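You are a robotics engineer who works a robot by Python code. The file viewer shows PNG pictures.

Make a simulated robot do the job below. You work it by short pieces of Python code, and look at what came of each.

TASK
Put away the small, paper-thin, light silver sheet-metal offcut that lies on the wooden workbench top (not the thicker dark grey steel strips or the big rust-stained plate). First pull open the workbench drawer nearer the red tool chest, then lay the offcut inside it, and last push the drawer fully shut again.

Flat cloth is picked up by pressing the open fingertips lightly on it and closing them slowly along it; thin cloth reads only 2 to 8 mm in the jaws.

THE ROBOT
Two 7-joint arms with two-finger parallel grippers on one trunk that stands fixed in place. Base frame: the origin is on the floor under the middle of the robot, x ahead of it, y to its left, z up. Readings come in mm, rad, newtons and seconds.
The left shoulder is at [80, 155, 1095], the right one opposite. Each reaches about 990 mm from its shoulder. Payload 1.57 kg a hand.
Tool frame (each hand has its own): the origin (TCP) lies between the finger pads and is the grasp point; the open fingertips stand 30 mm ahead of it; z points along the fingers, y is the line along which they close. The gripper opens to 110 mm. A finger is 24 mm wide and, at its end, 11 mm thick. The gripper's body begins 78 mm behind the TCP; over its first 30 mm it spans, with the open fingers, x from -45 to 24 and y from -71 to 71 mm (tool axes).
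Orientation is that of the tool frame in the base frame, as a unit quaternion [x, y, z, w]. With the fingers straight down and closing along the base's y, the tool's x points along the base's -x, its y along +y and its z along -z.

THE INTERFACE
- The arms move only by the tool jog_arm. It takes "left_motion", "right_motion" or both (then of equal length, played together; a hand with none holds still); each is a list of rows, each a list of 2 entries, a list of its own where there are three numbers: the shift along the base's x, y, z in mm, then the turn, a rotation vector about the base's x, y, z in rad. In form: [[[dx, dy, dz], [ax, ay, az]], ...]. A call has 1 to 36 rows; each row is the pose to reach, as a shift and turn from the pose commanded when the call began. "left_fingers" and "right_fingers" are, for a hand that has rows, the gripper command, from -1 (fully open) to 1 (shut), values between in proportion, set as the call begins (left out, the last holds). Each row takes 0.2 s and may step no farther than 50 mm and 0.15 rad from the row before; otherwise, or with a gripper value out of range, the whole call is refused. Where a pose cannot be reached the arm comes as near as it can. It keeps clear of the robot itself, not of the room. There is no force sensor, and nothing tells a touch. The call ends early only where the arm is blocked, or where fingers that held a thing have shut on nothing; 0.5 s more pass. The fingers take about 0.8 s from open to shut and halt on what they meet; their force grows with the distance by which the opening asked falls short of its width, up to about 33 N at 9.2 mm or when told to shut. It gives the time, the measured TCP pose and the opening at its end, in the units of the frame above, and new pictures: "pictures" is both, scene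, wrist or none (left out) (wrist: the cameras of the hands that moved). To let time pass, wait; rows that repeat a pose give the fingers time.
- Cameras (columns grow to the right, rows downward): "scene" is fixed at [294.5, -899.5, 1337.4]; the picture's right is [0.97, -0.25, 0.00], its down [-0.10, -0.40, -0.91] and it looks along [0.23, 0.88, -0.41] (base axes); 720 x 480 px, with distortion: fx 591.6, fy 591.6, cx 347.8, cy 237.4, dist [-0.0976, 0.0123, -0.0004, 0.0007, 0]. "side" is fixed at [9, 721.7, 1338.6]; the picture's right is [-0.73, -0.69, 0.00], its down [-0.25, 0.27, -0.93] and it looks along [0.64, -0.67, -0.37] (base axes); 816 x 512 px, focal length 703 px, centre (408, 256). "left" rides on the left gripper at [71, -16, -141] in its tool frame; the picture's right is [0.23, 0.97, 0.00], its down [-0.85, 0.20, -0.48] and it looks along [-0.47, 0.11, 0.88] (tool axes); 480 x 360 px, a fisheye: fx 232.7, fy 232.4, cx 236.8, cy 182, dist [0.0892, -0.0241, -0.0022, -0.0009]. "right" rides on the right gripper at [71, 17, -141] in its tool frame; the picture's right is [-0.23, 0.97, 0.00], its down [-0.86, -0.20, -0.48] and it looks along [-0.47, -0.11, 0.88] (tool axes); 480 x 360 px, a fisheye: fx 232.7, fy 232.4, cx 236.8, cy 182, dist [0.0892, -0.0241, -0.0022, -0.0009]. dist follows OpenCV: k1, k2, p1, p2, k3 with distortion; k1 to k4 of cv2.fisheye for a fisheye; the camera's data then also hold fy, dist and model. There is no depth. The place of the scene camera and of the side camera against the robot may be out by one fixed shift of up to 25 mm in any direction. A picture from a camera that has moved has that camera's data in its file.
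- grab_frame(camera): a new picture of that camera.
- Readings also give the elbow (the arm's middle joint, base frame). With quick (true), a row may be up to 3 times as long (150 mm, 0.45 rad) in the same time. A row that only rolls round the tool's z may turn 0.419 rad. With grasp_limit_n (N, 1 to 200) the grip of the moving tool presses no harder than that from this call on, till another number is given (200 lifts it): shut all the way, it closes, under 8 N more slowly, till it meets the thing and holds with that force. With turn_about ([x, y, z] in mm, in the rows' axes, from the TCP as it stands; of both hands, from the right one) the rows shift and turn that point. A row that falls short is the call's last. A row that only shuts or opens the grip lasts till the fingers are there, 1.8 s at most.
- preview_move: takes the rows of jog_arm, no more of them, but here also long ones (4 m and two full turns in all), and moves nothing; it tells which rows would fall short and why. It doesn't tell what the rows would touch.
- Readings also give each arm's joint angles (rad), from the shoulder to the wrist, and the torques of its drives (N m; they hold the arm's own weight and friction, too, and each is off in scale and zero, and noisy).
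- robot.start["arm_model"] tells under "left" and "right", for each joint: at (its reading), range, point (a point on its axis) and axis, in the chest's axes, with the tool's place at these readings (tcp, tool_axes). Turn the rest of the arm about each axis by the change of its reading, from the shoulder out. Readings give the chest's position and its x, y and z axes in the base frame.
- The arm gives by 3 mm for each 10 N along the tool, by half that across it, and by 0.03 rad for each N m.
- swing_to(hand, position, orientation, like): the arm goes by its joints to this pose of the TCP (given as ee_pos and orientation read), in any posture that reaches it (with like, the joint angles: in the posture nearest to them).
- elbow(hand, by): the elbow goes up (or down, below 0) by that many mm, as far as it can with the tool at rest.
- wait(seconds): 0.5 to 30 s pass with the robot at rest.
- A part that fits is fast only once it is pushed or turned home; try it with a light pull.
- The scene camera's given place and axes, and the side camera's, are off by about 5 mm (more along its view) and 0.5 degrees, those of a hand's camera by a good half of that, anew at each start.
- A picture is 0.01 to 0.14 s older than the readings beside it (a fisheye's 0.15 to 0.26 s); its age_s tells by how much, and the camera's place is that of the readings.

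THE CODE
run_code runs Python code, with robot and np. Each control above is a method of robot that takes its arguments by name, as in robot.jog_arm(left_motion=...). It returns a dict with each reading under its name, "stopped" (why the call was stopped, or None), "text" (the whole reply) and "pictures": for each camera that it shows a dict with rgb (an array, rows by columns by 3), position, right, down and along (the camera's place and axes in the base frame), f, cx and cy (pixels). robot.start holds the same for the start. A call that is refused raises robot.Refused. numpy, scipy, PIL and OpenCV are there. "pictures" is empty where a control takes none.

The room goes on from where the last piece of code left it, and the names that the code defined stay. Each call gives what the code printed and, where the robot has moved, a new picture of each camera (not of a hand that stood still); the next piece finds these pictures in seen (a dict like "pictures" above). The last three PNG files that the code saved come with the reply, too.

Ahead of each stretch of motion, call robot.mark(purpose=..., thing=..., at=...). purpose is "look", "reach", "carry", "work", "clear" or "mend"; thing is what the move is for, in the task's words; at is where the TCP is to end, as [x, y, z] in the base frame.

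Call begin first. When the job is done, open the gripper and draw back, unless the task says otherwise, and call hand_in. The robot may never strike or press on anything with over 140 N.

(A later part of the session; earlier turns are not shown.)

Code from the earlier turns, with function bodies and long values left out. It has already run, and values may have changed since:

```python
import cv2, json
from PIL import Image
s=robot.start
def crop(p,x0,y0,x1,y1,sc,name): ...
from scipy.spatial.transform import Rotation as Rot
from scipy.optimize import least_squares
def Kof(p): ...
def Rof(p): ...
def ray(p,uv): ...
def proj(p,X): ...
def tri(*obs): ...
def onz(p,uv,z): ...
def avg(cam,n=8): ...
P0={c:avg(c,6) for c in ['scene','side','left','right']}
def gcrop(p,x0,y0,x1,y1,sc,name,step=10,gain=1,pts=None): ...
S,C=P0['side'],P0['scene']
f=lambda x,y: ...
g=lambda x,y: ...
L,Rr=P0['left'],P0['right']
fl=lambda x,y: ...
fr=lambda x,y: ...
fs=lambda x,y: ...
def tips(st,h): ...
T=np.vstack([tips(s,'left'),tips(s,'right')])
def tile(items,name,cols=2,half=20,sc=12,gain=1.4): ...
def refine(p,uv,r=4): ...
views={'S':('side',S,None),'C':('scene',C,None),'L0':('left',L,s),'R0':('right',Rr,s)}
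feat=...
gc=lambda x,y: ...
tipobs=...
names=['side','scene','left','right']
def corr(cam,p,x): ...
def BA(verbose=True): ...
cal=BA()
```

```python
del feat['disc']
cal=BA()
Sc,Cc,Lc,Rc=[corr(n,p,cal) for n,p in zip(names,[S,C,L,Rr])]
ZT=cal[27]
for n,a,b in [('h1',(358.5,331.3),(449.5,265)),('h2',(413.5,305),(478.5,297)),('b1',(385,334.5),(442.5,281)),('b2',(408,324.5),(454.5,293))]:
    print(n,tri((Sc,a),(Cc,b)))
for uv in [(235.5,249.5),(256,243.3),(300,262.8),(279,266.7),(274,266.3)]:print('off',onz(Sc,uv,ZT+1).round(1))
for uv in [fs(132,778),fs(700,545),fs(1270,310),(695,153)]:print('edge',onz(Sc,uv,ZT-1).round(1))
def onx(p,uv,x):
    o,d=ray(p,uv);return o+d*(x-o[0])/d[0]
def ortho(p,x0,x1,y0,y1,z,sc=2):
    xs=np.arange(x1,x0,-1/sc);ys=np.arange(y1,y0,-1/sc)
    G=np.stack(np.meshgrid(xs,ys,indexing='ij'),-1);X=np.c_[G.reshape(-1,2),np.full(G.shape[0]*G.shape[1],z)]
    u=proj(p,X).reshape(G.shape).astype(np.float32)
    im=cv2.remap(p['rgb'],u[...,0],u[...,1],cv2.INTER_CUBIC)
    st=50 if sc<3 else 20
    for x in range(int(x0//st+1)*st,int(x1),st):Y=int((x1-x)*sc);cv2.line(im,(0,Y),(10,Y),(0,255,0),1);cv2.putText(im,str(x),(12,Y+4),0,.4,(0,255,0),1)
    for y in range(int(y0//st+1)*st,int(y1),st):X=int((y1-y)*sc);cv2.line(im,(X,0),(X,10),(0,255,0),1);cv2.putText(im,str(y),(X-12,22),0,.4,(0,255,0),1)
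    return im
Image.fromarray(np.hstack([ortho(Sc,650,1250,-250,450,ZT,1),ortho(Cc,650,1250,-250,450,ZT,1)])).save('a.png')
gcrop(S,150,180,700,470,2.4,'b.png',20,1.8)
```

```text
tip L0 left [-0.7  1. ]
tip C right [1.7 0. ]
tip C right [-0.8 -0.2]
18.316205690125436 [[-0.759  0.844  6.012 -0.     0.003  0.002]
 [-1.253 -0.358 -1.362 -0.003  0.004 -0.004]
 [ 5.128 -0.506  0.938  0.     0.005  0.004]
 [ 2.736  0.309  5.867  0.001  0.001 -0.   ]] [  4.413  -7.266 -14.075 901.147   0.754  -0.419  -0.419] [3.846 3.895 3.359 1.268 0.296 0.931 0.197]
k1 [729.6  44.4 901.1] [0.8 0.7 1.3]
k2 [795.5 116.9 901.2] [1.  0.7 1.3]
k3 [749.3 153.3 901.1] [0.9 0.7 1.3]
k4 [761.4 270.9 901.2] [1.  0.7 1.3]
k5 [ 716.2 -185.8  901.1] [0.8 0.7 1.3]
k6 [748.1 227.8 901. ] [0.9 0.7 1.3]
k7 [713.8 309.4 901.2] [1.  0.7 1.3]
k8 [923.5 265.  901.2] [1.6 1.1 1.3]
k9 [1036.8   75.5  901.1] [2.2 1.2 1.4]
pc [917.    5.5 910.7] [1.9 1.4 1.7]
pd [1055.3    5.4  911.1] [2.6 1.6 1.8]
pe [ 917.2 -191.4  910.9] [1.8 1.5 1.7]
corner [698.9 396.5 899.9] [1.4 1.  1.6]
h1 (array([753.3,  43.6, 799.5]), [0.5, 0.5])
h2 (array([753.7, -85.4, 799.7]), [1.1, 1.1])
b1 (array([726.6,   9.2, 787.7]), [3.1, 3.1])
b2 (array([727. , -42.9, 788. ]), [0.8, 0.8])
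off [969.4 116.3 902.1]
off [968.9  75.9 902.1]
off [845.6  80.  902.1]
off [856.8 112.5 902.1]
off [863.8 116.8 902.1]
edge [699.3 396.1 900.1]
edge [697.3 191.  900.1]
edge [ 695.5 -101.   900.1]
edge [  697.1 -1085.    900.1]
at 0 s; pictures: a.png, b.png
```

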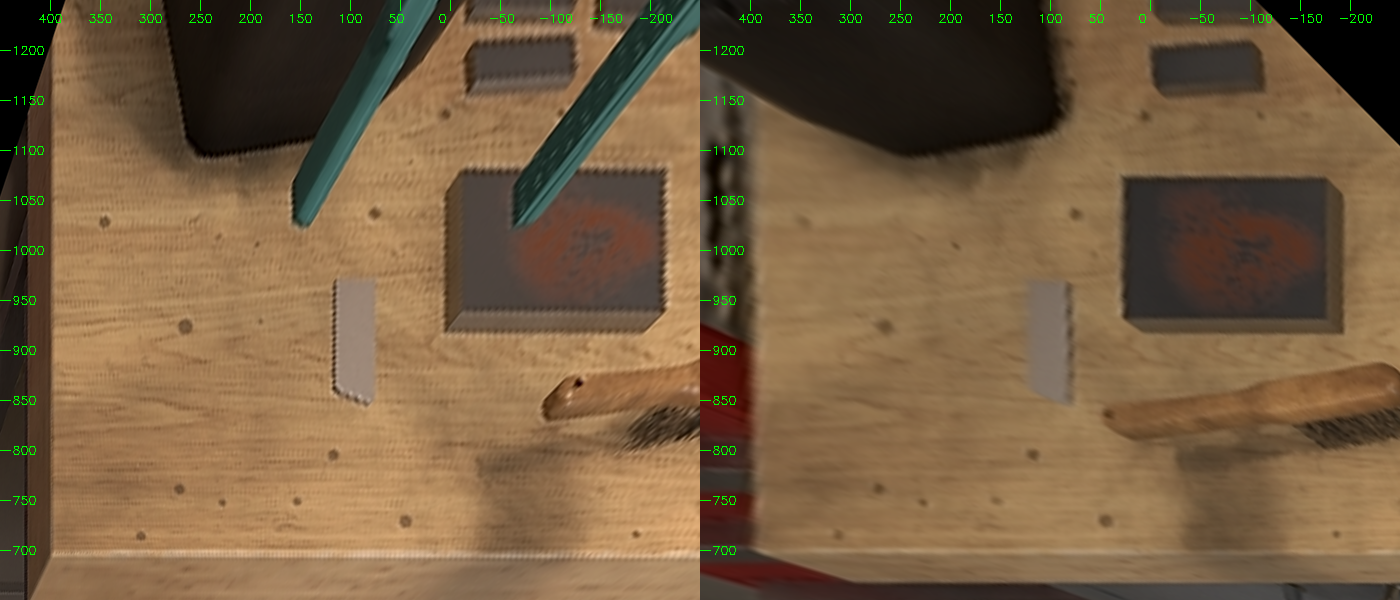

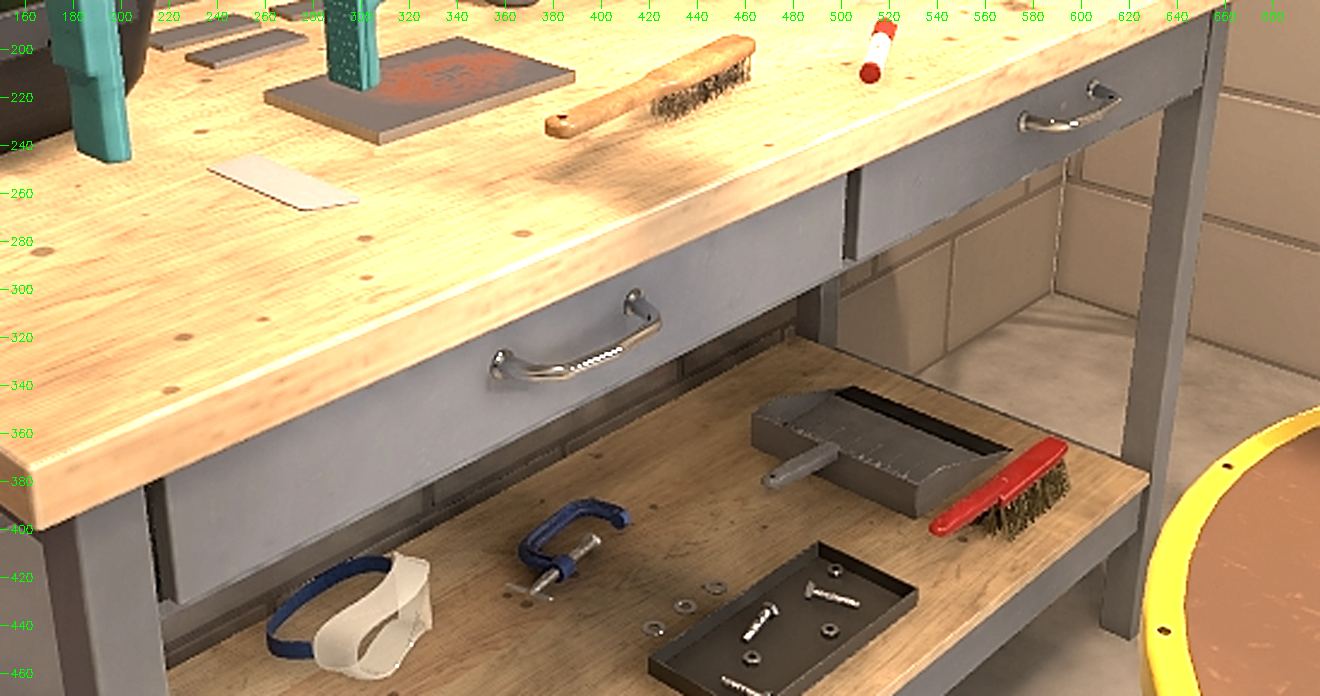

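```python
for z in(799.5,790):
  print(z,[onz(p,uv,z).round(1) for p,uv in [(Sc,(397,329.3)),(Cc,(448.5,287)),(Lc,fl(268,296)),(Rc,fr(548,231))]])
print('front',[onx(Sc,uv,755).round(1) for uv in [(222,431),(218,378),(501,288),(502,251)]])
print('top lower edge',[onx(Sc,uv,697).round(1) for uv in [(166,400),(340,323.5)]])
Image.fromarray(np.vstack([np.hstack([ortho(p,680,790,-110,70,799.5,3.5) for p in pp]) for pp in [(Sc,Cc),(Lc,Rc)]])).save('a.png')
print('brush end',tri((Sc,(380,232)),(Cc,(491,217))))
print('helmet',tri((Sc,(133,137)),(Cc,(547,94))),tri((Sc,(143,205)),(Cc,(541,140))))
```

```text
799.5 [array([714.4,  -3.3, 799.5]), array([715.2, -39.2, 799.5]), array([712.4, -25.2, 799.5]), array([713.1, -11.2, 799.5])]
790 [array([727. , -16.3, 790. ]), array([722.7, -23.5, 790. ]), array([716.7, -32.5, 790. ]), array([715.8,  -8.3, 790. ])]
front [array([755. , 299.1, 744.4]), array([755. , 295.9, 826.7]), array([ 755. , -341. ,  747.9]), array([ 755. , -337.8,  827.4])]
top lower edge [array([697. , 397.6, 867.1]), array([697. , 129.8, 865.7])]
brush end (array([786.2, -40.9, 934. ]), [2.7, 2.7])
helmet (array([1042.1,  227.8, 1093.2]), [3.5, 3.5]) (array([1041.9,  228.1,  987.9]), [1.4, 1.4])
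at 0 s; pictures: a.png
```

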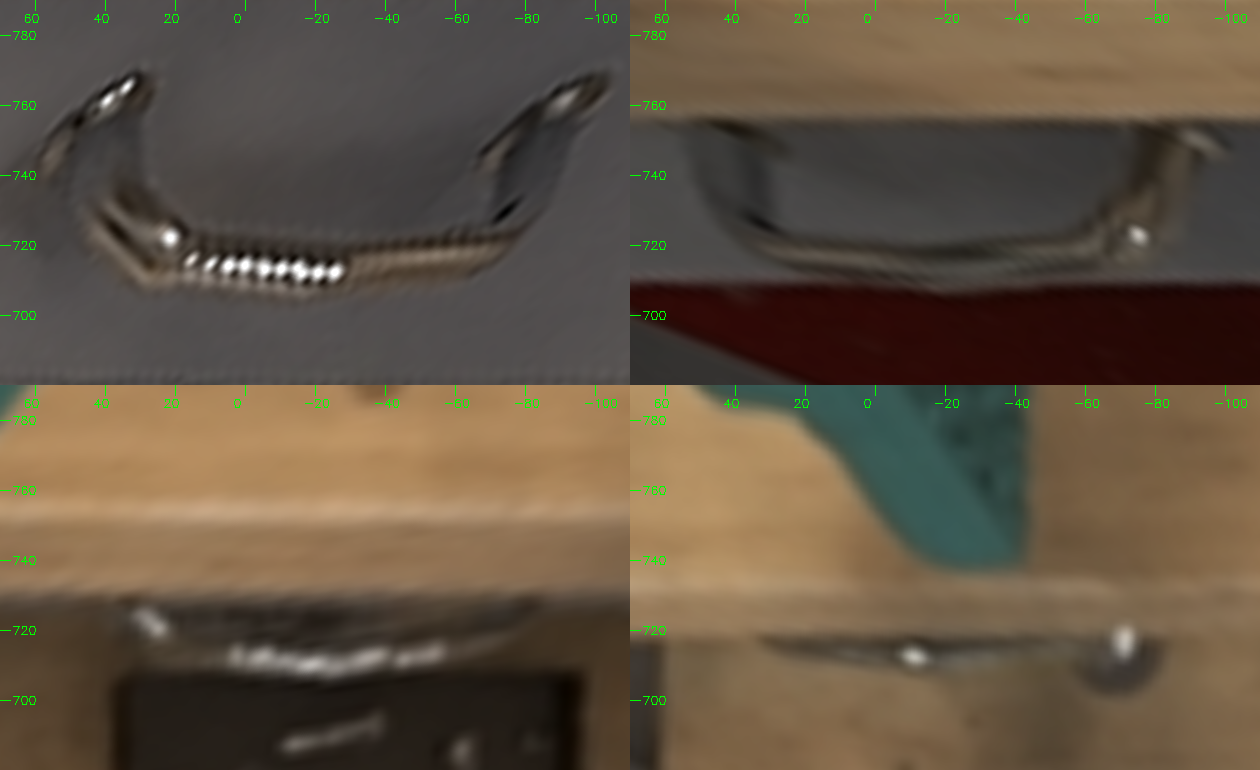

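```python
from scipy.spatial.transform import Slerp
from scipy.interpolate import CubicSpline
cmd={h:(np.array(s[h+'_ee_pos'],float),Rot.from_quat(s[h+'_orientation'])) for h in('left','right')}
def torows(h,poses):
    p0,R0=cmd[h]
    return [[[float(v) for v in np.array(p)-p0],[float(v) for v in (R*R0.inv()).as_rotvec()]] for p,R in poses]
def Rhandle(pitch,yaw=0,sg=1):
    t=np.radians(pitch);z=np.array([np.cos(t),0,-np.sin(t)]);x=np.array([0,-1.*sg,0]);y=np.cross(z,x)
    up=np.array([np.sin(t),0,np.cos(t)])
    return Rot.from_rotvec(up*np.radians(yaw))*Rot.from_matrix(np.c_[x,y,z])
def Rtilt(t,yaw=0): return Rot.from_euler('z',yaw,degrees=True)*Rot.from_euler('y',-t,degrees=True)*Rot.from_quat([0,1,0,0])
BAR=np.array([713,-21,800.])
for pitch,yaw,sg in[(30,0,1),(30,0,-1),(30,20,1),(35,0,1),(30,20,-1),(20,30,1)]:
    R=Rhandle(pitch,yaw,sg);z=R.apply([0,0,1]);G=BAR-10*z
    ps=[(np.array([590,-80,900.]),R),(G-60*z,R),(G,R)]+[(G-[d,0,0],R) for d in(100,200,240,270,300)]
    print(pitch,yaw,sg,robot.preview_move(right_motion=torows('right',ps))['text'])
for t in(15,20,25,30):
    R=Rtilt(t);off=R.apply([12,0,30])
    ps=[(np.array(p)-off,R) for p in[(908,97,940),(908,97,900),(708,97,900)]]+[((683,97,925),Rtilt(0)),((590,97,935),Rtilt(0)),((590,97,785),Rtilt(0))]
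    print(t,robot.preview_move(left_motion=torows('left',ps))['text'])
for z in(850,880,910):print(z,[onz(Cc,uv,z).round() for uv in[(209,258),(150,315),(150,211)]],[onz(Sc,uv,z).round() for uv in[(628,440),(700,352),(640,500)]])
```

```text
30 0 1 right hand would fall short: row 5, 6, 7, 8 (row 5: the arm would meet the robot's body; short by 28.0 mm and 0.0 rad; no clear posture reaches the last pose from here)
30 0 -1 right hand would fall short: row 5, 6, 7, 8 (row 5: the arm would meet the robot's body; short by 28.0 mm and 0.0 rad; no clear posture reaches the last pose from here)
30 20 1 right hand would fall short: row 6, 7, 8 (row 6: joint 4 at its end (1 is at the shoulder); short by 45.0 mm and 0.0 rad; no clear posture reaches the last pose from here; it does with the tool turned by [0.262, 0.0, 0.454] rad about the base axes)
35 0 1 right hand would fall short: row 6, 7, 8 (row 6: joint 4 at its end (1 is at the shoulder); short by 29.0 mm and 0.0 rad; no clear posture reaches the last pose from here)
30 20 -1 right hand would fall short: row 6, 7, 8 (row 6: joint 4 at its end (1 is at the shoulder); short by 43.0 mm and 0.0 rad; no clear posture reaches the last pose from here)
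20 30 1 right hand would fall short: row 6, 7, 8 (row 6: the arm would meet the robot's body; short by 35.0 mm and 0.0 rad; no clear posture reaches the last pose from here; it does with the tool turned by [0.175, 0.0, 0.489] rad about the base axes)
15 left hand would fall short: row 1, 2 (row 1: the arm is stretched; short by 56.0 mm and 0.035 rad; another posture of the arm reaches the last pose)
20 left hand would fall short: row 1, 2 (row 1: the arm is stretched; short by 18.0 mm and 0.017 rad; another posture of the arm reaches the last pose)
25 every row is in reach
30 every row is in reach
850 [array([296.,  83., 850.]), array([199., -96., 850.]), array([179., 350., 850.])] [array([282.,  80., 850.]), array([ 303., -167.,  850.]), array([228., 160., 850.])]
880 [array([296.,  20., 880.]), array([ 205., -147.,  880.]), array([187., 270., 880.])] [array([265., 120., 880.]), array([ 284., -111.,  880.]), array([215., 195., 880.])]
910 [array([296., -43., 910.]), array([ 212., -198.,  910.]), array([194., 191., 910.])] [array([248., 160., 910.]), array([266., -55., 910.]), array([201., 230., 910.])]
at 0 s; pictures: scene, side
```

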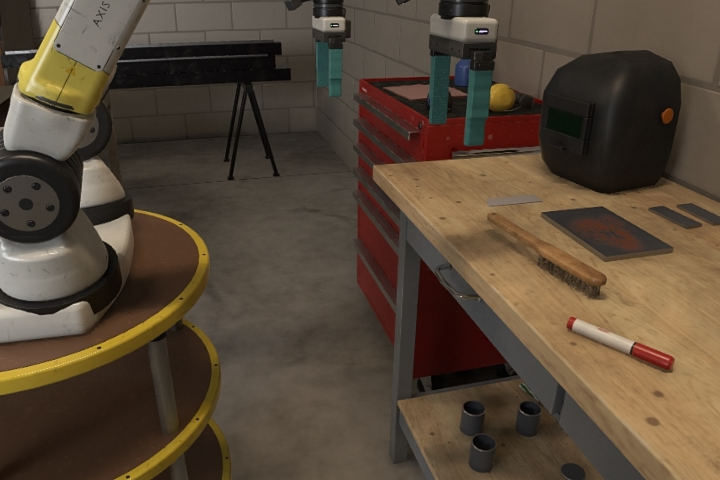

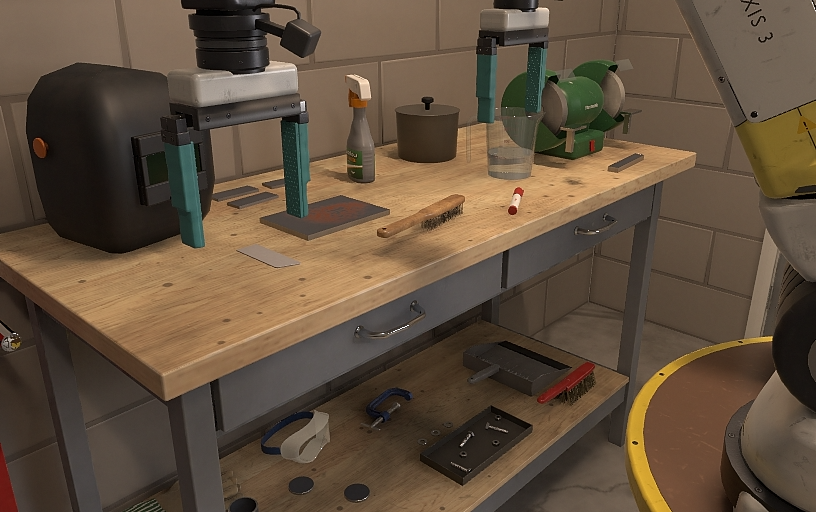

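```python
AM=s['arm_model'];CH=np.array(s['chest position']);CA=np.array(s['chest axes']).T
def fk(h,q,all=False):
    m=AM[h];R=np.eye(3);t=np.zeros(3);pts=[];axs=[]
    for i in range(7):
        p=np.array(m['point'][i]);a=np.array(m['axis'][i]);a=a/np.linalg.norm(a)
        pts.append(CH+CA@(R@p+t));axs.append(CA@R@a)
        Ri=Rot.from_rotvec(a*(q[i]-m['at'][i])).as_matrix();t=R@(p-Ri@p)+t;R=R@Ri
    P=CH+CA@(R@np.array(m['tcp'])+t);Q=CA@R@np.array(m['tool_axes']).T
    return (P,Q,np.array(pts),np.array(axs)) if all else (P,Q)
for q4 in(0.035,.5,2.3,2.45,2.565):
    q=np.array(AM['right']['at']);q[3]=q4;_,_,pts,_=fk('right',q,True);print(q4,np.linalg.norm(pts[5]-pts[1]),pts[1])
for h,pitch,yaw,sg in[('right',35,-15,1),('right',35,-25,1),('right',38,-15,1),('right',35,-20,-1),('right',45,0,1),('right',50,0,1),('left',35,0,1),('left',35,0,-1),('left',35,10,1),('left',35,10,-1)]:
    R=Rhandle(pitch,yaw,sg);z=R.apply([0,0,1]);G=BAR-10*z
    ps=[(np.array([590,-40,900.]),R),(G-60*z,R),(G,R)]+[(G-[d,0,0],R) for d in(100,200,220,240,260,280)]
    W=G-[240,0,0]-243*z
    print(h,pitch,yaw,sg,W.round(),np.linalg.norm(W-[79,-155 if h=='right' else 155,1095]).round(),robot.preview_move(**{h+'_motion':torows(h,ps)})['text'])
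```

```text
0.035 741.3055058165999 [  78.901 -154.9   1094.975]
0.5 736.1929338395975 [  78.901 -154.9   1094.975]
2.3 374.78910236491157 [  78.901 -154.9   1094.975]
2.45 325.9751024138317 [  78.901 -154.9   1094.975]
2.565 287.41246749467894 [  78.901 -154.9   1094.975]
right 35 -15 1 [273.  44. 940.] 318.0 right hand would fall short: row 6, 7, 8, 9 (row 6: the arm would meet the robot's body; short by 9.0 mm and 0.0 rad; no clear posture reaches the last pose from here; it does with the tool turned by [0.052, 0.244, -0.035] rad about the base axes)
right 35 -25 1 [285.  86. 932.] 357.0 right hand would fall short: row 7, 8, 9 (row 7: the arm would meet the robot's body; short by 20.0 mm and 0.0 rad; no clear posture reaches the last pose from here; it does with the tool turned by [0.087, 0.244, -0.07] rad about the base axes)
right 38 -15 1 [280.  44. 950.] 318.0 right hand would fall short: row 7, 8, 9 (row 7: the arm would meet the robot's body; short by 10.0 mm and 0.0 rad; no clear posture reaches the last pose from here; it does with the tool turned by [-0.07, 0.175, -0.175] rad about the base axes)
right 35 -20 -1 [278.  66. 936.] 337.0 right hand would fall short: row 6, 7, 8, 9 (row 6: the arm would meet the robot's body; short by 5.0 mm and 0.0 rad; no clear posture reaches the last pose from here; it does with the tool turned by [0.07, 0.244, -0.052] rad about the base axes)
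right 45 0 1 [294. -21. 979.] 279.0 right hand would fall short: row 7, 8, 9 (row 7: joint 4 at its end (1 is at the shoulder); short by 17.0 mm and 0.0 rad; no clear posture reaches the last pose from here; it does with the tool turned by [-0.14, 0.192, -0.14] rad about the base axes)
right 50 0 1 [310. -21. 994.] 286.0 right hand would fall short: row 7, 8, 9 (row 7: joint 4 at its end (1 is at the shoulder); short by 8.0 mm and 0.0 rad; no clear posture reaches the last pose from here; it does with the tool turned by [-0.192, 0.0, -0.175] rad about the base axes)
left 35 0 1 [266. -21. 945.] 297.0 left hand would fall short: row 6, 7, 8, 9 (row 6: the arm would meet the robot's body; short by 11.0 mm and 0.0 rad; no clear posture reaches the last pose from here; it does with the tool turned by [0.0, 0.524, 0.0] rad about the base axes)
left 35 0 -1 [266. -21. 945.] 297.0 left hand would fall short: row 6, 7, 8, 9 (row 6: the arm would meet the robot's body; short by 11.0 mm and 0.0 rad; no clear posture reaches the last pose from here; it does with the tool turned by [0.209, 0.367, 0.297] rad about the base axes)
left 35 10 1 [269. -65. 943.] 328.0 left hand would fall short: row 6, 7, 8, 9 (row 6: the arm would meet the robot's body; short by 5.0 mm and 0.0 rad; no clear posture reaches the last pose from here; it does with the tool turned by [-0.035, 0.262, 0.035] rad about the base axes)
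left 35 10 -1 [269. -65. 943.] 328.0 left hand would fall short: row 6, 7, 8, 9 (row 6: the arm would meet the robot's body; short by 6.0 mm and 0.0 rad; no clear posture reaches the last pose from here; it does with the tool turned by [-0.035, 0.262, 0.017] rad about the base axes)
at 0 s; pictures: scene, side
```

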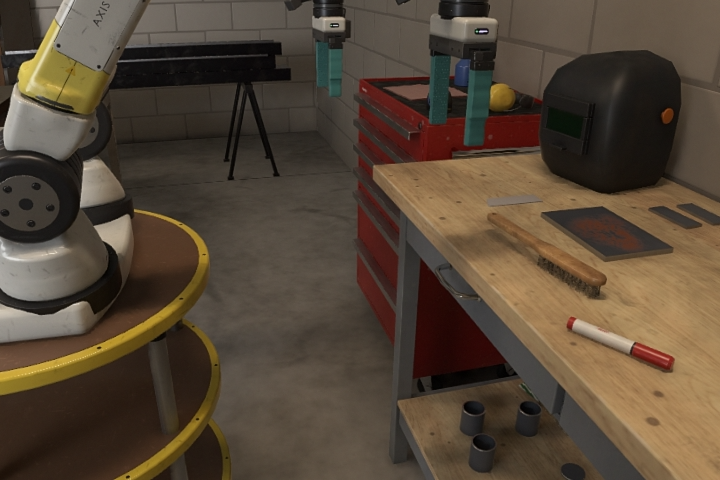

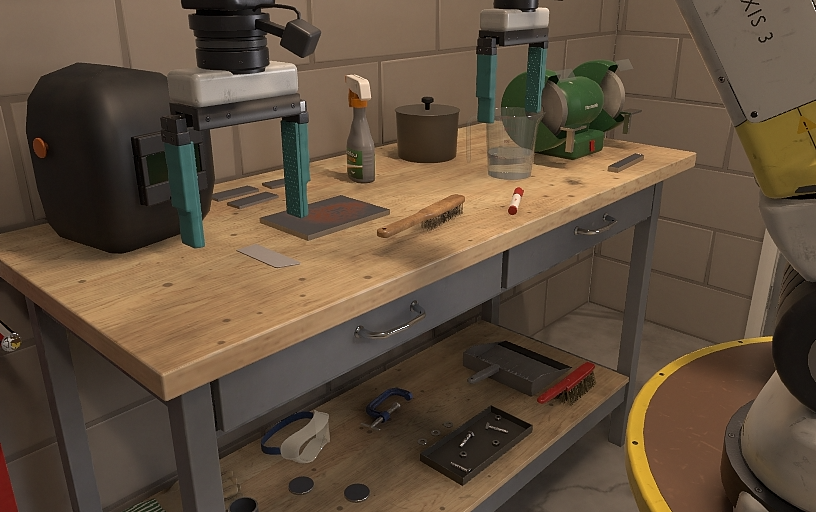

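```python
for p1,yaw,sg in[(55,0,1),(60,0,1),(65,0,1),(55,-10,1),(60,-10,1),(60,0,-1)]:
    R=Rhandle(35,yaw,sg);z=R.apply([0,0,1]);G=BAR-8*z
    ps=[(np.array([590,-60,900.]),R),(G-60*z,R),(G,R)]
    for d in(100,150,200,220,240,260,280):
        R=Rhandle(35+(p1-35)*np.clip((d-40)/160,0,1),yaw,sg);ps.append((BAR-[d,0,0]-R.apply([0,0,8]),R))
    print(p1,yaw,sg,robot.preview_move(right_motion=torows('right',ps))['text'])
from scipy.interpolate import PchipInterpolator
def path(h,wps,v=40,w=.13,start=None,ease=(1,1),nmin=2):
    """smooth path through waypoints [(pos,Rot)], eased at both ends"""
    W=[start or cmd[h]]+[(np.array(p,float),R) for p,R in wps]
    d=[max(np.linalg.norm(b[0]-a[0])/v,(b[1]*a[1].inv()).magnitude()/w,1e-3) for a,b in zip(W,W[1:])]
    t=np.r_[0,np.cumsum(d)];sp=PchipInterpolator(t,np.array([a[0] for a in W]));sl=Slerp(t,Rot.concatenate([a[1] for a in W]))
    tt=np.linspace(0,t[-1],600);Pp=sp(tt);Rs=sl(tt)
    c=np.r_[0,np.cumsum(np.maximum(np.linalg.norm(np.diff(Pp,axis=0),axis=1)/v,(Rs[1:]*Rs[:-1].inv()).magnitude()/w)+1e-9)]
    n=nmin
    while True:
        i=np.arange(n);sp_=np.minimum(1,np.minimum((i+1)/3 if ease[0] else 1,(n-i)/3.5 if ease[1] else 1))*np.ones(n)
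        if sp_.sum()>=c[-1]:break
        n+=1
    u=np.interp(np.cumsum(sp_)/sp_.sum()*c[-1],c,tt)
    return [(sp(a),sl(min(a,t[-1]))) for a in u]
last=s
def go(left=None,right=None,lf=None,rf=None,**kw):
    global last
    n=max(len(left or []),len(right or []));a={}
    for h,ps,fv in(('left',left,lf),('right',right,rf)):
        if ps:
            a[h+'_motion']=torows(h,list(ps)+[ps[-1]]*(n-len(ps)))
            if fv is not None:a[h+'_fingers']=float(fv)
    r=robot.jog_arm(**a,**kw);last=r
    for h,ps in(('left',left),('right',right)):
        if ps:
            cmd[h]=(np.array(ps[-1][0],float),ps[-1][1]) if not r['stopped'] else (np.array(r[h+'_ee_pos'],float),Rot.from_quat(r[h+'_orientation']))
            print(h,'cmd',cmd[h][0].round(1),'err',(np.array(r[h+'_ee_pos'])-cmd[h][0]).round(1),(Rot.from_quat(r[h+'_orientation'])*cmd[h][1].inv()).as_rotvec().round(3))
    print(r['stopped'],r['text']);return r
op=lambda mm:1-2*mm/110
R35=Rhandle(35);z35=R35.apply([0,0,1]);G=BAR-8*z35
sl=Slerp([0,1],Rot.concatenate([cmd['right'][1],R35]))
PRE=G-np.array([58,0,-22])
ps=path('right',[((605,-90,985),sl(.6)),((605,-32,865),sl(.95)),(PRE,R35)])
print(len(ps),robot.preview_move(right_motion=torows('right',ps))['text'])
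for p,R in ps:print(p.round(),np.max([(p+R.apply([x,y,z]))[0] for x in(-12,12) for y in(-35,35) for z in(30,)]).round())
```

```text
55 0 1 right hand would fall short: row 9, 10 (row 9: joint 4 at its end (1 is at the shoulder); short by 12.0 mm and 0.0 rad; no clear posture reaches the last pose from here; it does with the tool turned by [-0.209, 0.0, -0.157] rad about the base axes)
60 0 1 right hand would fall short: row 10 (row 10: joint 4 at its end (1 is at the shoulder); short by 19.0 mm and 0.0 rad; no clear posture reaches the last pose from here; it does with the tool turned by [-0.227, 0.0, -0.122] rad about the base axes)
65 0 1 every row is in reach
55 -10 1 every row is in reach
60 -10 1 every row is in reach
60 0 -1 right hand would fall short: row 10 (row 10: joint 4 at its end (1 is at the shoulder); short by 19.0 mm and 0.0 rad; no clear posture reaches the last pose from here; it does with the tool turned by [0.0, 0.262, 0.0] rad about the base axes)
17 every row is in reach
[ 636. -170. 1148.] 650.0
[ 632. -164. 1136.] 649.0
[ 626. -155. 1117.] 648.0
[ 621. -146. 1098.] 647.0
[ 616. -136. 1078.] 647.0
[ 612. -125. 1057.] 647.0
[ 608. -115. 1036.] 647.0
[ 606. -104. 1014.] 648.0
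[605. -94. 992.] 649.0
[605. -82. 970.] 651.0
[605. -70. 946.] 652.0
[605. -57. 921.] 652.0
[605. -44. 895.] 652.0
[605. -34. 870.] 651.0
[621. -26. 845.] 666.0
[639. -23. 833.] 684.0
[648. -21. 827.] 693.0
at 0 s; pictures: scene, side
```

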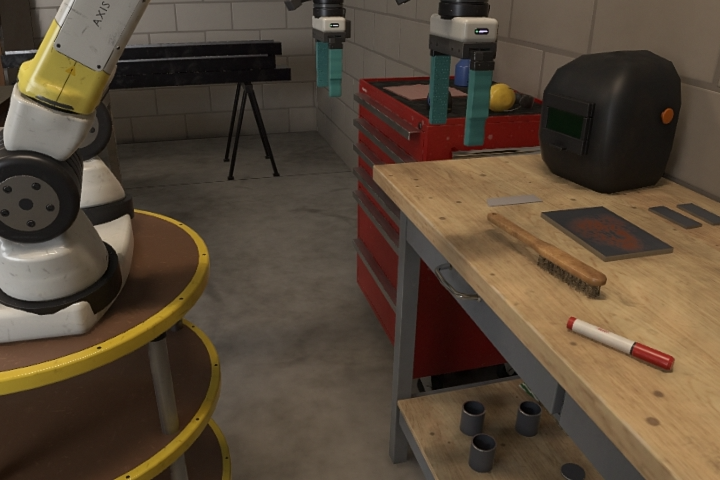

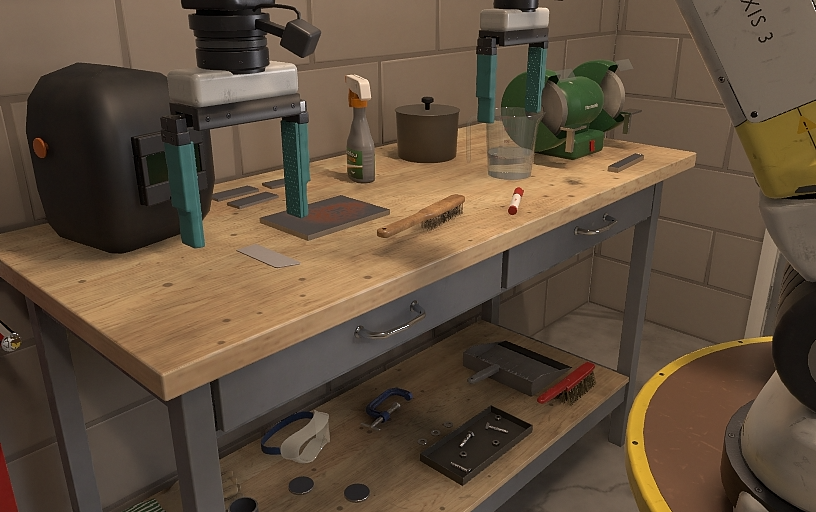

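```python
YAW=-10
R35=Rhandle(34,YAW);z35=R35.apply([0,0,1]);up=np.array([np.sin(.593),0,np.cos(.593)])
sl=Slerp([0,1],Rot.concatenate([cmd['right'][1],R35]))
PRE=BAR-66*z35-4*up
ps=path('right',[((610,-85,995),sl(.6)),((612,-18,885),sl(.95)),(PRE,R35)])
print(PRE,len(ps));t=robot.preview_move(right_motion=torows('right',ps))['text'];print(t)
if 'every row' in t:
    robot.mark(purpose='reach',thing='handle of the workbench drawer nearer the red tool chest',at=list(map(float,BAR-8*z35)))
    r1=go(right=ps,rf=op(32))
    R1=avg('right',4);S1=avg('side',4);C1=avg('scene',4)
    HP=[BAR,[753.5,43.6,799.6],[753.5,-85.4,799.6],BAR+[2,30,0],BAR+[2,-30,0]]
    gcrop(R1,100,20,400,300,3.5,'a.png',20,1.8,proj(corr('right',R1,cal),np.vstack([HP,tips(r1,'right')])))
    gcrop(S1,330,220,530,370,6,'b.png',10,1.5,proj(Sc,np.vstack([HP,tips(r1,'right')])))
    gcrop(C1,340,190,500,320,7,'c.png',10,1.8,proj(Cc,np.vstack([HP,tips(r1,'right')])))
```

```text
[656.879  -9.539 833.029] 17
every row is in reach
right cmd [656.9  -9.5 833. ] err [ 0.1 -2.3  0.5] [-0.004  0.004  0.002]
None time_s: 4.7
left_ee_pos: [578.6, 344.8, 1121.6]
left_orientation: [0.0, 1.0, 0.0, -0.001]
left_gripper_width: 110.1
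left_joint angles: [0.248, 0.346, -0.047, 1.501, -0.143, 1.251, -0.25]
left_joint torques: [-2.37, -18.33, 1.09, -8.75, 0.11, -0.07, 0.04]
left_elbow: [243.3, 252.9, 1438.1]
right_ee_pos: [657.0, -11.8, 833.5]
right_orientation: [-0.595, 0.65, -0.385, 0.274]
right_gripper_width: 32.6
right_joint angles: [-0.588, 0.979, -0.206, 2.1, -2.41, 0.857, 1.363]
right_joint torques: [-3.47, -21.41, -1.14, -2.92, 0.02, 1.22, -0.11]
right_elbow: [372.5, -1.9, 1311.4]
right joints allow a turn about the tool's z of: [2.967, -5.236]
chest position: [83.4, 0.4, 1094.6]
chest axes: [[1.0, 0.0, -0.0034], [0.0, 1.0, -0.001], [0.0034, 0.001, 1.0]]
at 5 s; pictures: scene, right, side, a.png, b.png, c.png
```

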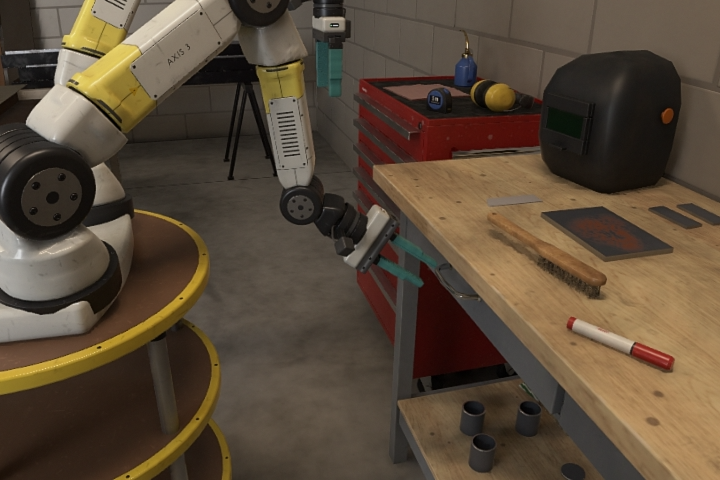

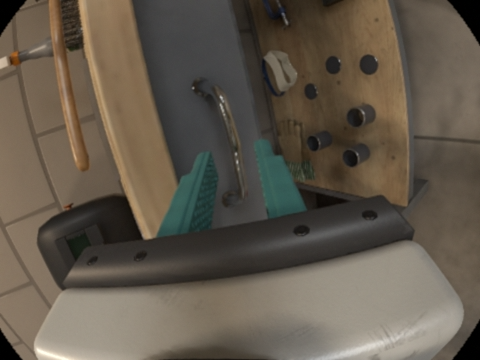

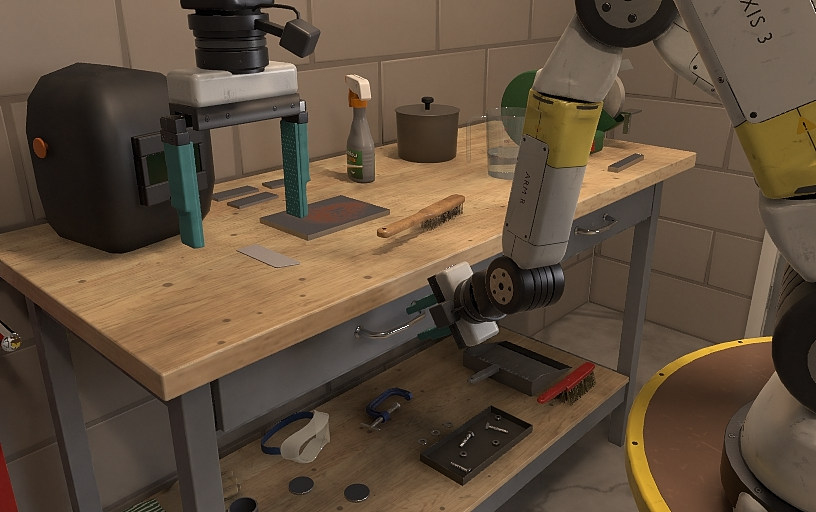

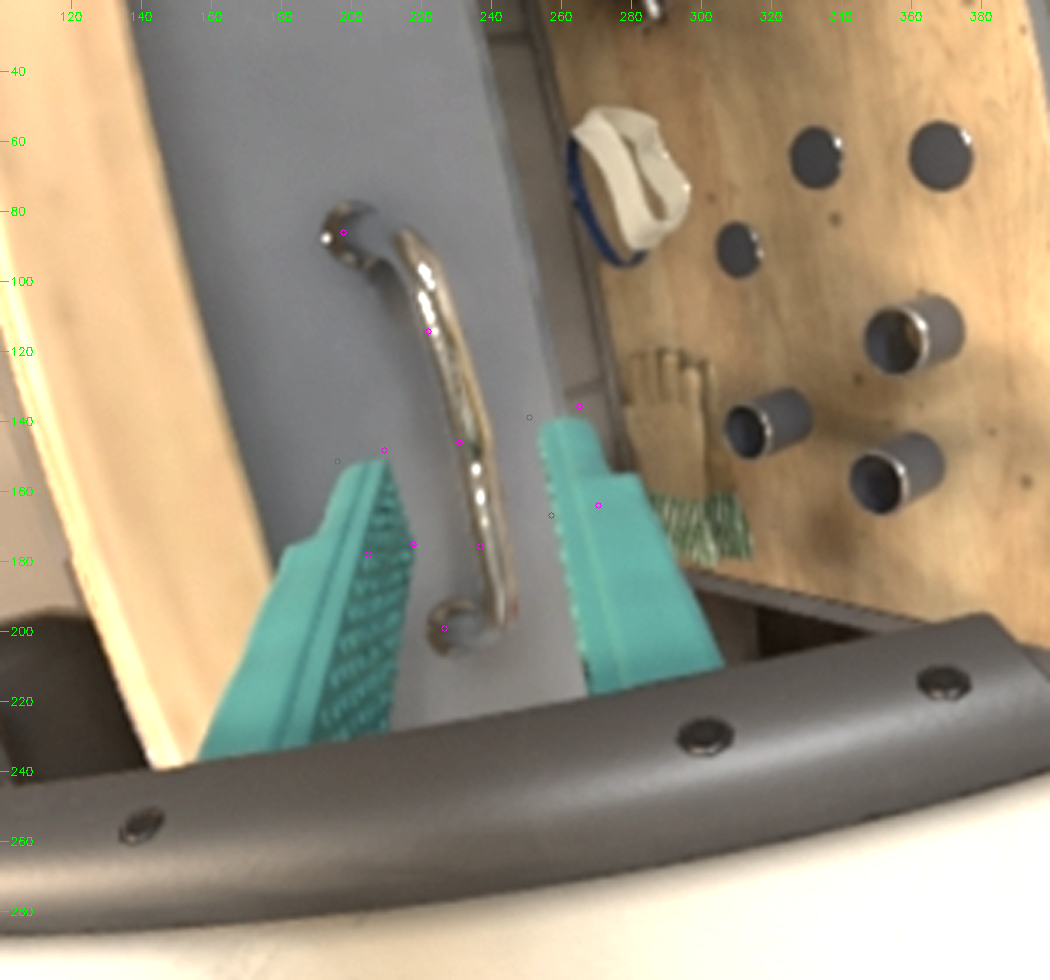

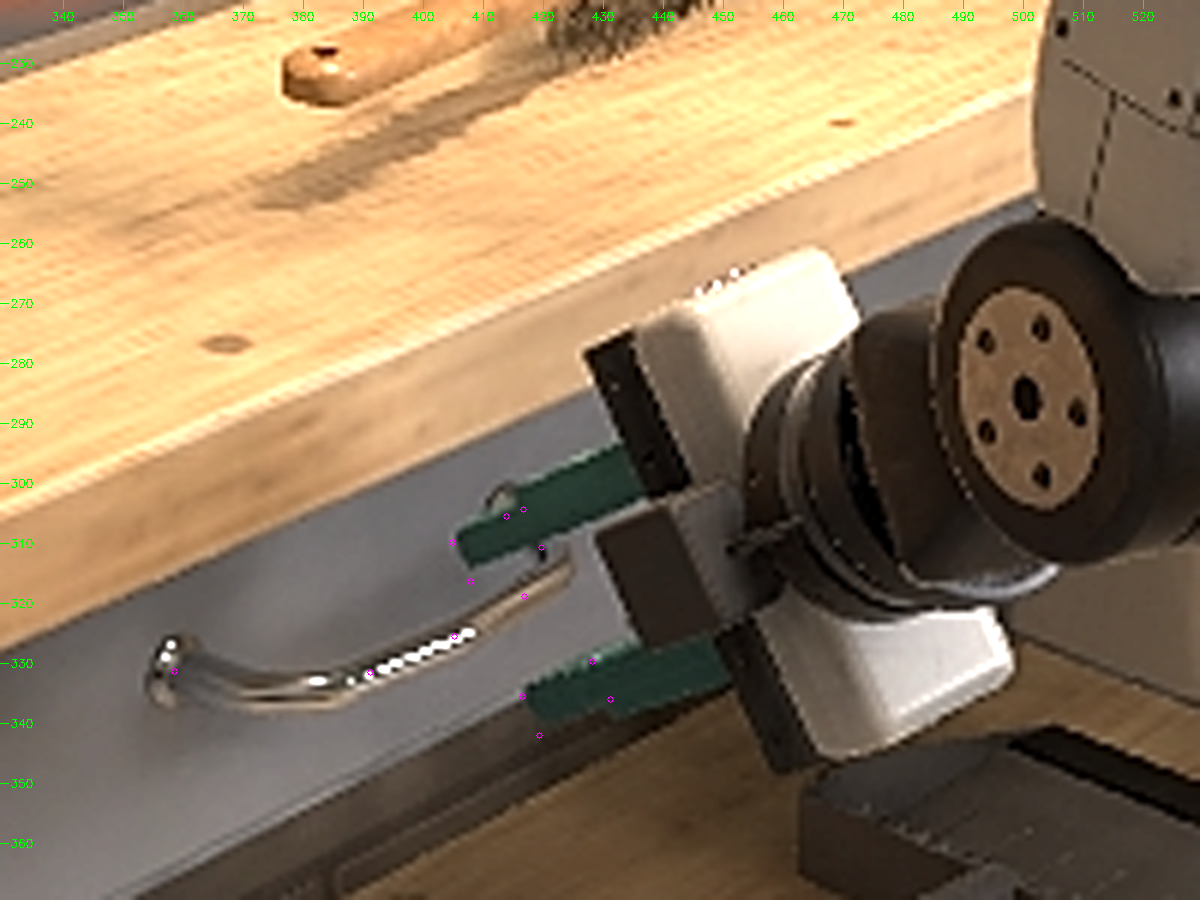

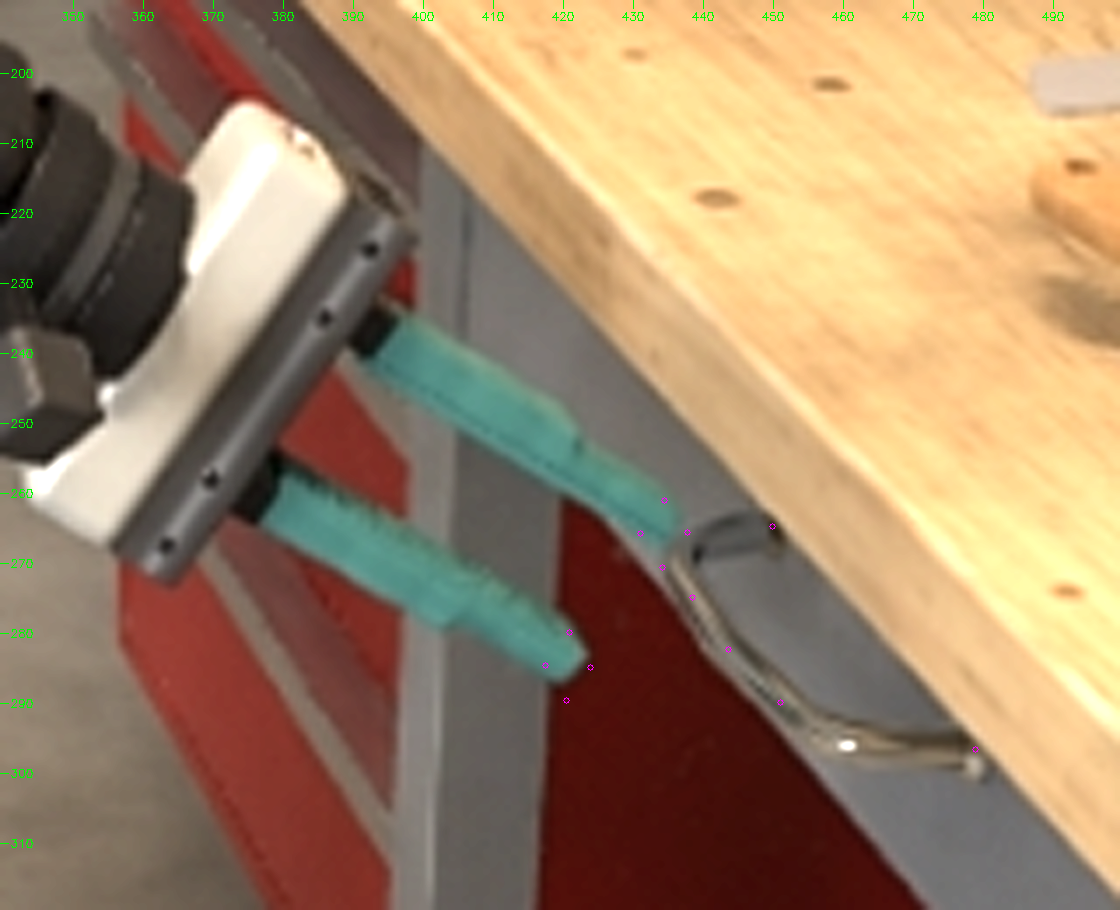

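```python
BAR=np.array([712,-21,797.7])
G=BAR-8*z35
go(right=path('right',[(G,R35)],v=25))
r2=go(right=[(G,R35)],rf=1)
C2=avg('scene',4);gcrop(C2,340,190,500,320,7,'c.png',10,1.8)
```

```text
right cmd [705.5 -19.6 802.1] err [-1.8 -1.3  1.9] [-0.004  0.004  0.002]
None time_s: 6.1
left_ee_pos: [578.4, 344.8, 1121.6]
left_orientation: [0.0, 1.0, 0.0, -0.001]
left_gripper_width: 110.1
left_joint angles: [0.248, 0.346, -0.047, 1.501, -0.143, 1.251, -0.25]
left_joint torques: [-1.78, -18.38, 0.97, -8.86, 0.02, 0.08, 0.11]
left_elbow: [239.8, 254.6, 1441.1]
right_ee_pos: [703.7, -20.9, 804.0]
right_orientation: [-0.595, 0.65, -0.385, 0.274]
right_gripper_width: 32.6
right_joint angles: [-0.527, 1.079, -0.227, 1.941, -2.454, 0.798, 1.353]
right_joint torques: [-2.8, -22.82, -1.39, -3.5, -0.16, 1.05, -0.11]
right_elbow: [395.6, -6.1, 1270.9]
right joints allow a turn about the tool's z of: [2.967, -5.236]
chest position: [83.5, 0.4, 1094.6]
chest axes: [[1.0, 0.0, -0.0035], [0.0, 1.0, -0.001], [0.0035, 0.001, 1.0]]
right cmd [705.5 -19.6 802.1] err [-0.9 -1.5  1.9] [-0.002  0.003  0.   ]
None time_s: 7.0
left_ee_pos: [578.6, 344.8, 1121.6]
left_orientation: [0.0, 1.0, 0.0, -0.001]
left_gripper_width: 110.1
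left_joint angles: [0.248, 0.346, -0.047, 1.501, -0.143, 1.251, -0.25]
left_joint torques: [-2.17, -18.26, 0.89, -8.5, 0.06, -0.04, 0.14]
left_elbow: [245.3, 253.8, 1438.2]
right_ee_pos: [704.6, -21.1, 804.0]
right_orientation: [-0.594, 0.651, -0.385, 0.275]
right_gripper_width: 11.5
right_joint angles: [-0.527, 1.079, -0.227, 1.939, -2.454, 0.798, 1.353]
right_joint torques: [-3.27, -21.0, -0.98, -1.55, -0.02, 0.28, -0.08]
right_elbow: [395.6, -6.1, 1270.9]
right joints allow a turn about the tool's z of: [2.967, -5.236]
chest position: [83.5, 0.4, 1094.6]
chest axes: [[1.0, 0.0, -0.0034], [0.0, 1.0, -0.001], [0.0034, 0.001, 1.0]]
at 7 s; pictures: scene, right, side, c.png
```

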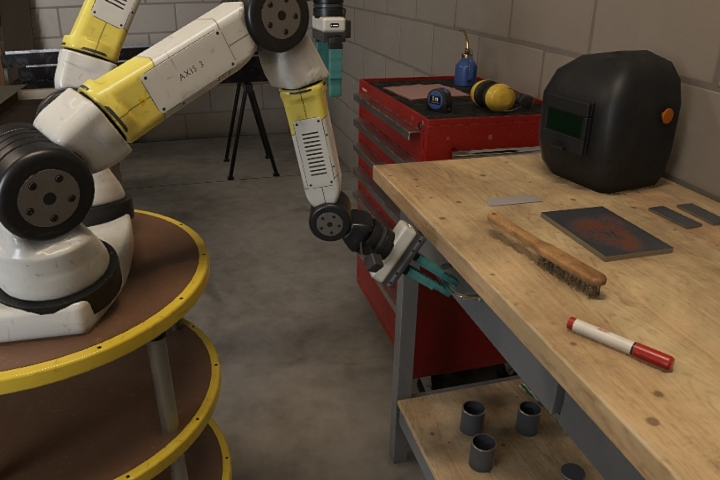

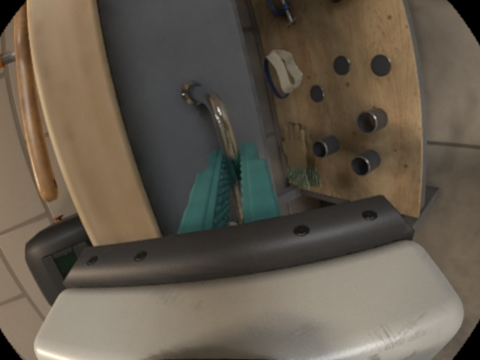

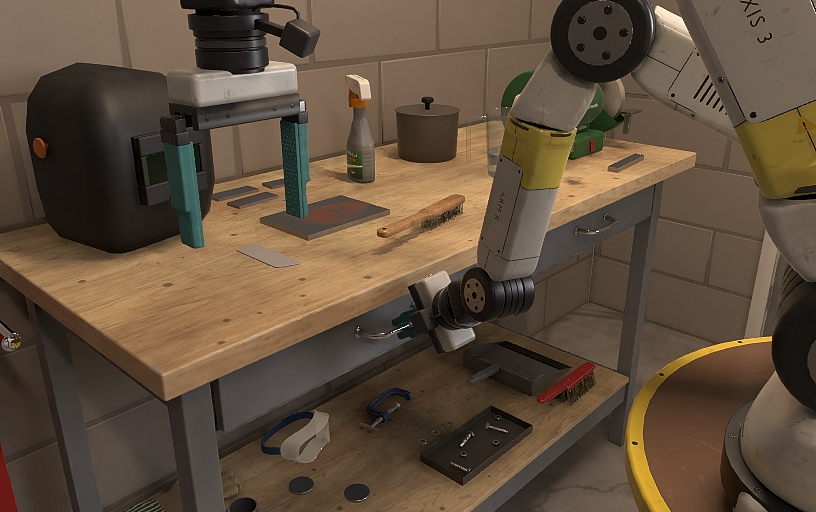

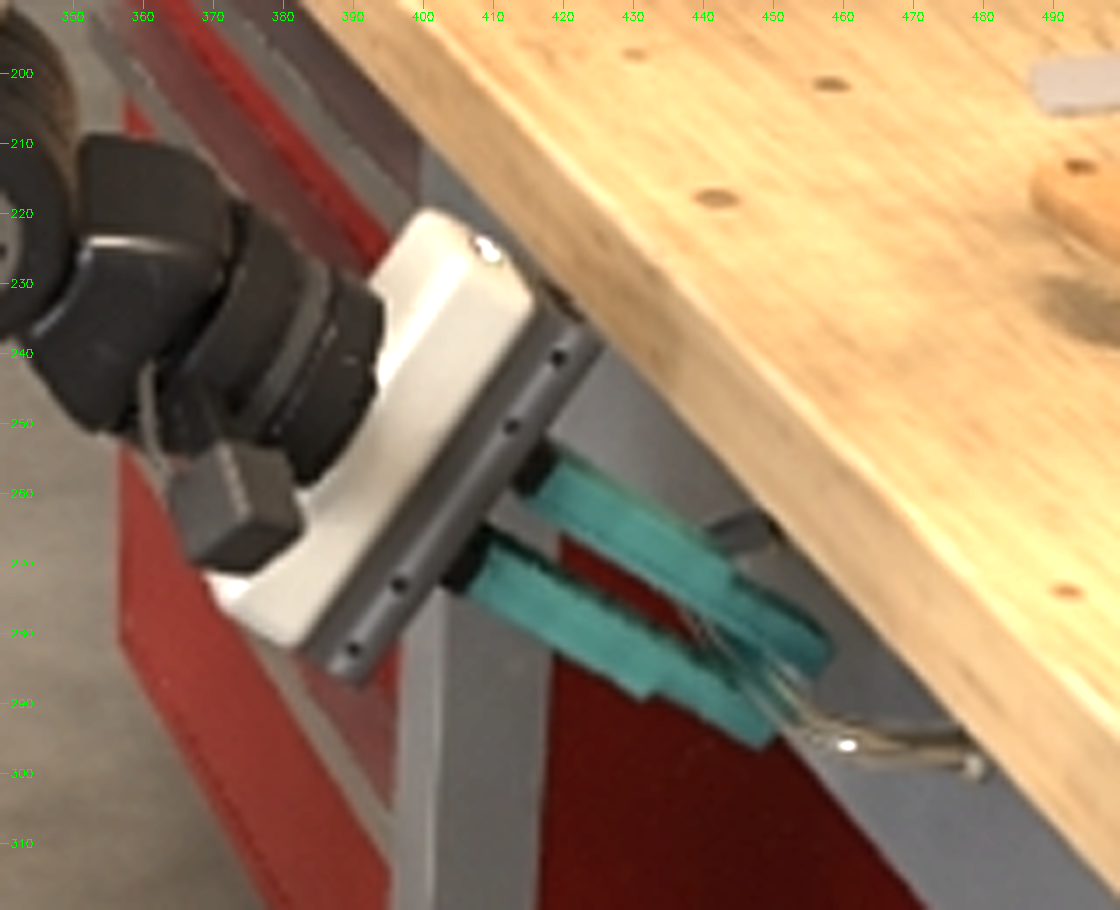

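```python
def drawer_pose(d):
    R=Rhandle(34+22*np.clip((d-30)/190,0,1),YAW);return (BAR-[d,0,0]-R.apply([0,0,8]),R)
ds=[4,12,25,42,62,84,106,128,150,170,186,196,200]
ps=[drawer_pose(d) for d in ds]
t=robot.preview_move(right_motion=torows('right',ps+[drawer_pose(d) for d in(220,240,260)]))['text'];print(t)
if 'every row' in t:
    robot.mark(purpose='work',thing='workbench drawer nearer the red tool chest (pull open)',at=list(map(float,drawer_pose(255)[0])))
    r3=go(right=ps)
```

```text
every row is in reach
right cmd [507.3 -19.6 804. ] err [ 1.3 -1.6  4.8] [-0.006 -0.012 -0.   ]
None time_s: 10.0
left_ee_pos: [578.6, 344.7, 1121.6]
left_orientation: [0.0, 1.0, 0.0, -0.001]
left_gripper_width: 110.1
left_joint angles: [0.248, 0.347, -0.047, 1.499, -0.143, 1.251, -0.25]
left_joint torques: [-2.09, -18.63, 0.74, -8.0, 0.08, -0.05, 0.11]
left_elbow: [241.8, 255.6, 1440.3]
right_ee_pos: [508.6, -21.2, 808.8]
right_orientation: [-0.649, 0.687, -0.284, 0.163]
right_gripper_width: 11.9
right_joint angles: [-0.656, 0.864, -0.148, 2.393, -2.299, 0.707, 1.346]
right_joint torques: [-3.02, -15.18, 1.83, 1.99, -0.08, -1.36, -0.19]
right_elbow: [338.1, -0.1, 1347.5]
right joints allow a turn about the tool's z of: [2.793, -1.92]
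chest position: [83.1, 0.3, 1094.6]
chest axes: [[1.0, 0.0, -0.0031], [0.0, 1.0, -0.0009], [0.0031, 0.0009, 1.0]]
at 10 s; pictures: scene, right, side
```

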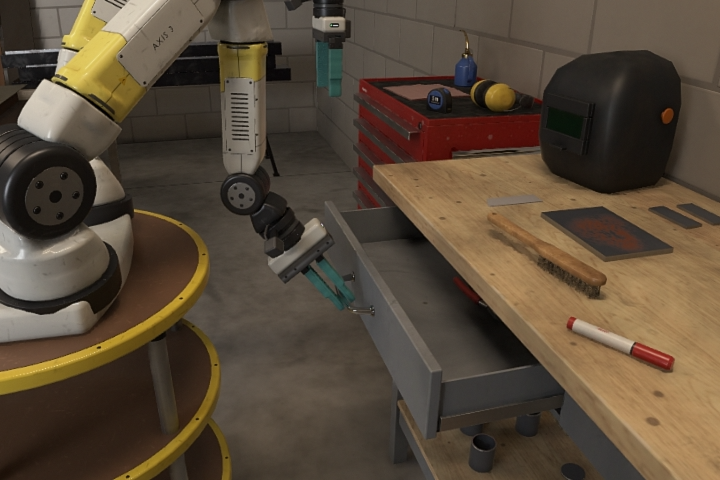

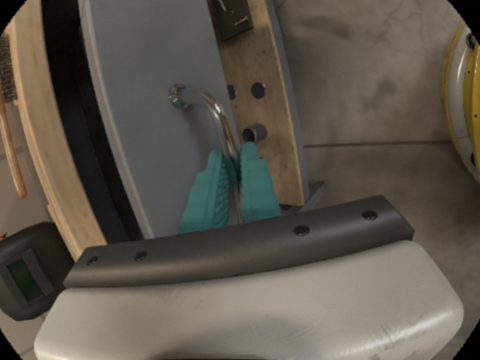

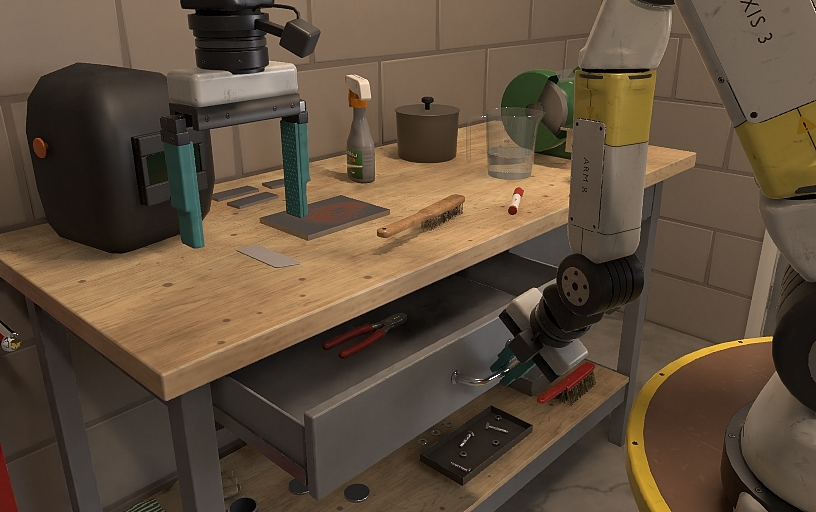

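```python
S3=avg('side',8);C3=avg('scene',8)
gcrop(S3,190,290,450,510,5,'a.png',10,2.5)
gcrop(C3,310,190,590,450,4,'b.png',20,2.5)
```

```text
at 10 s; pictures: a.png, b.png
```

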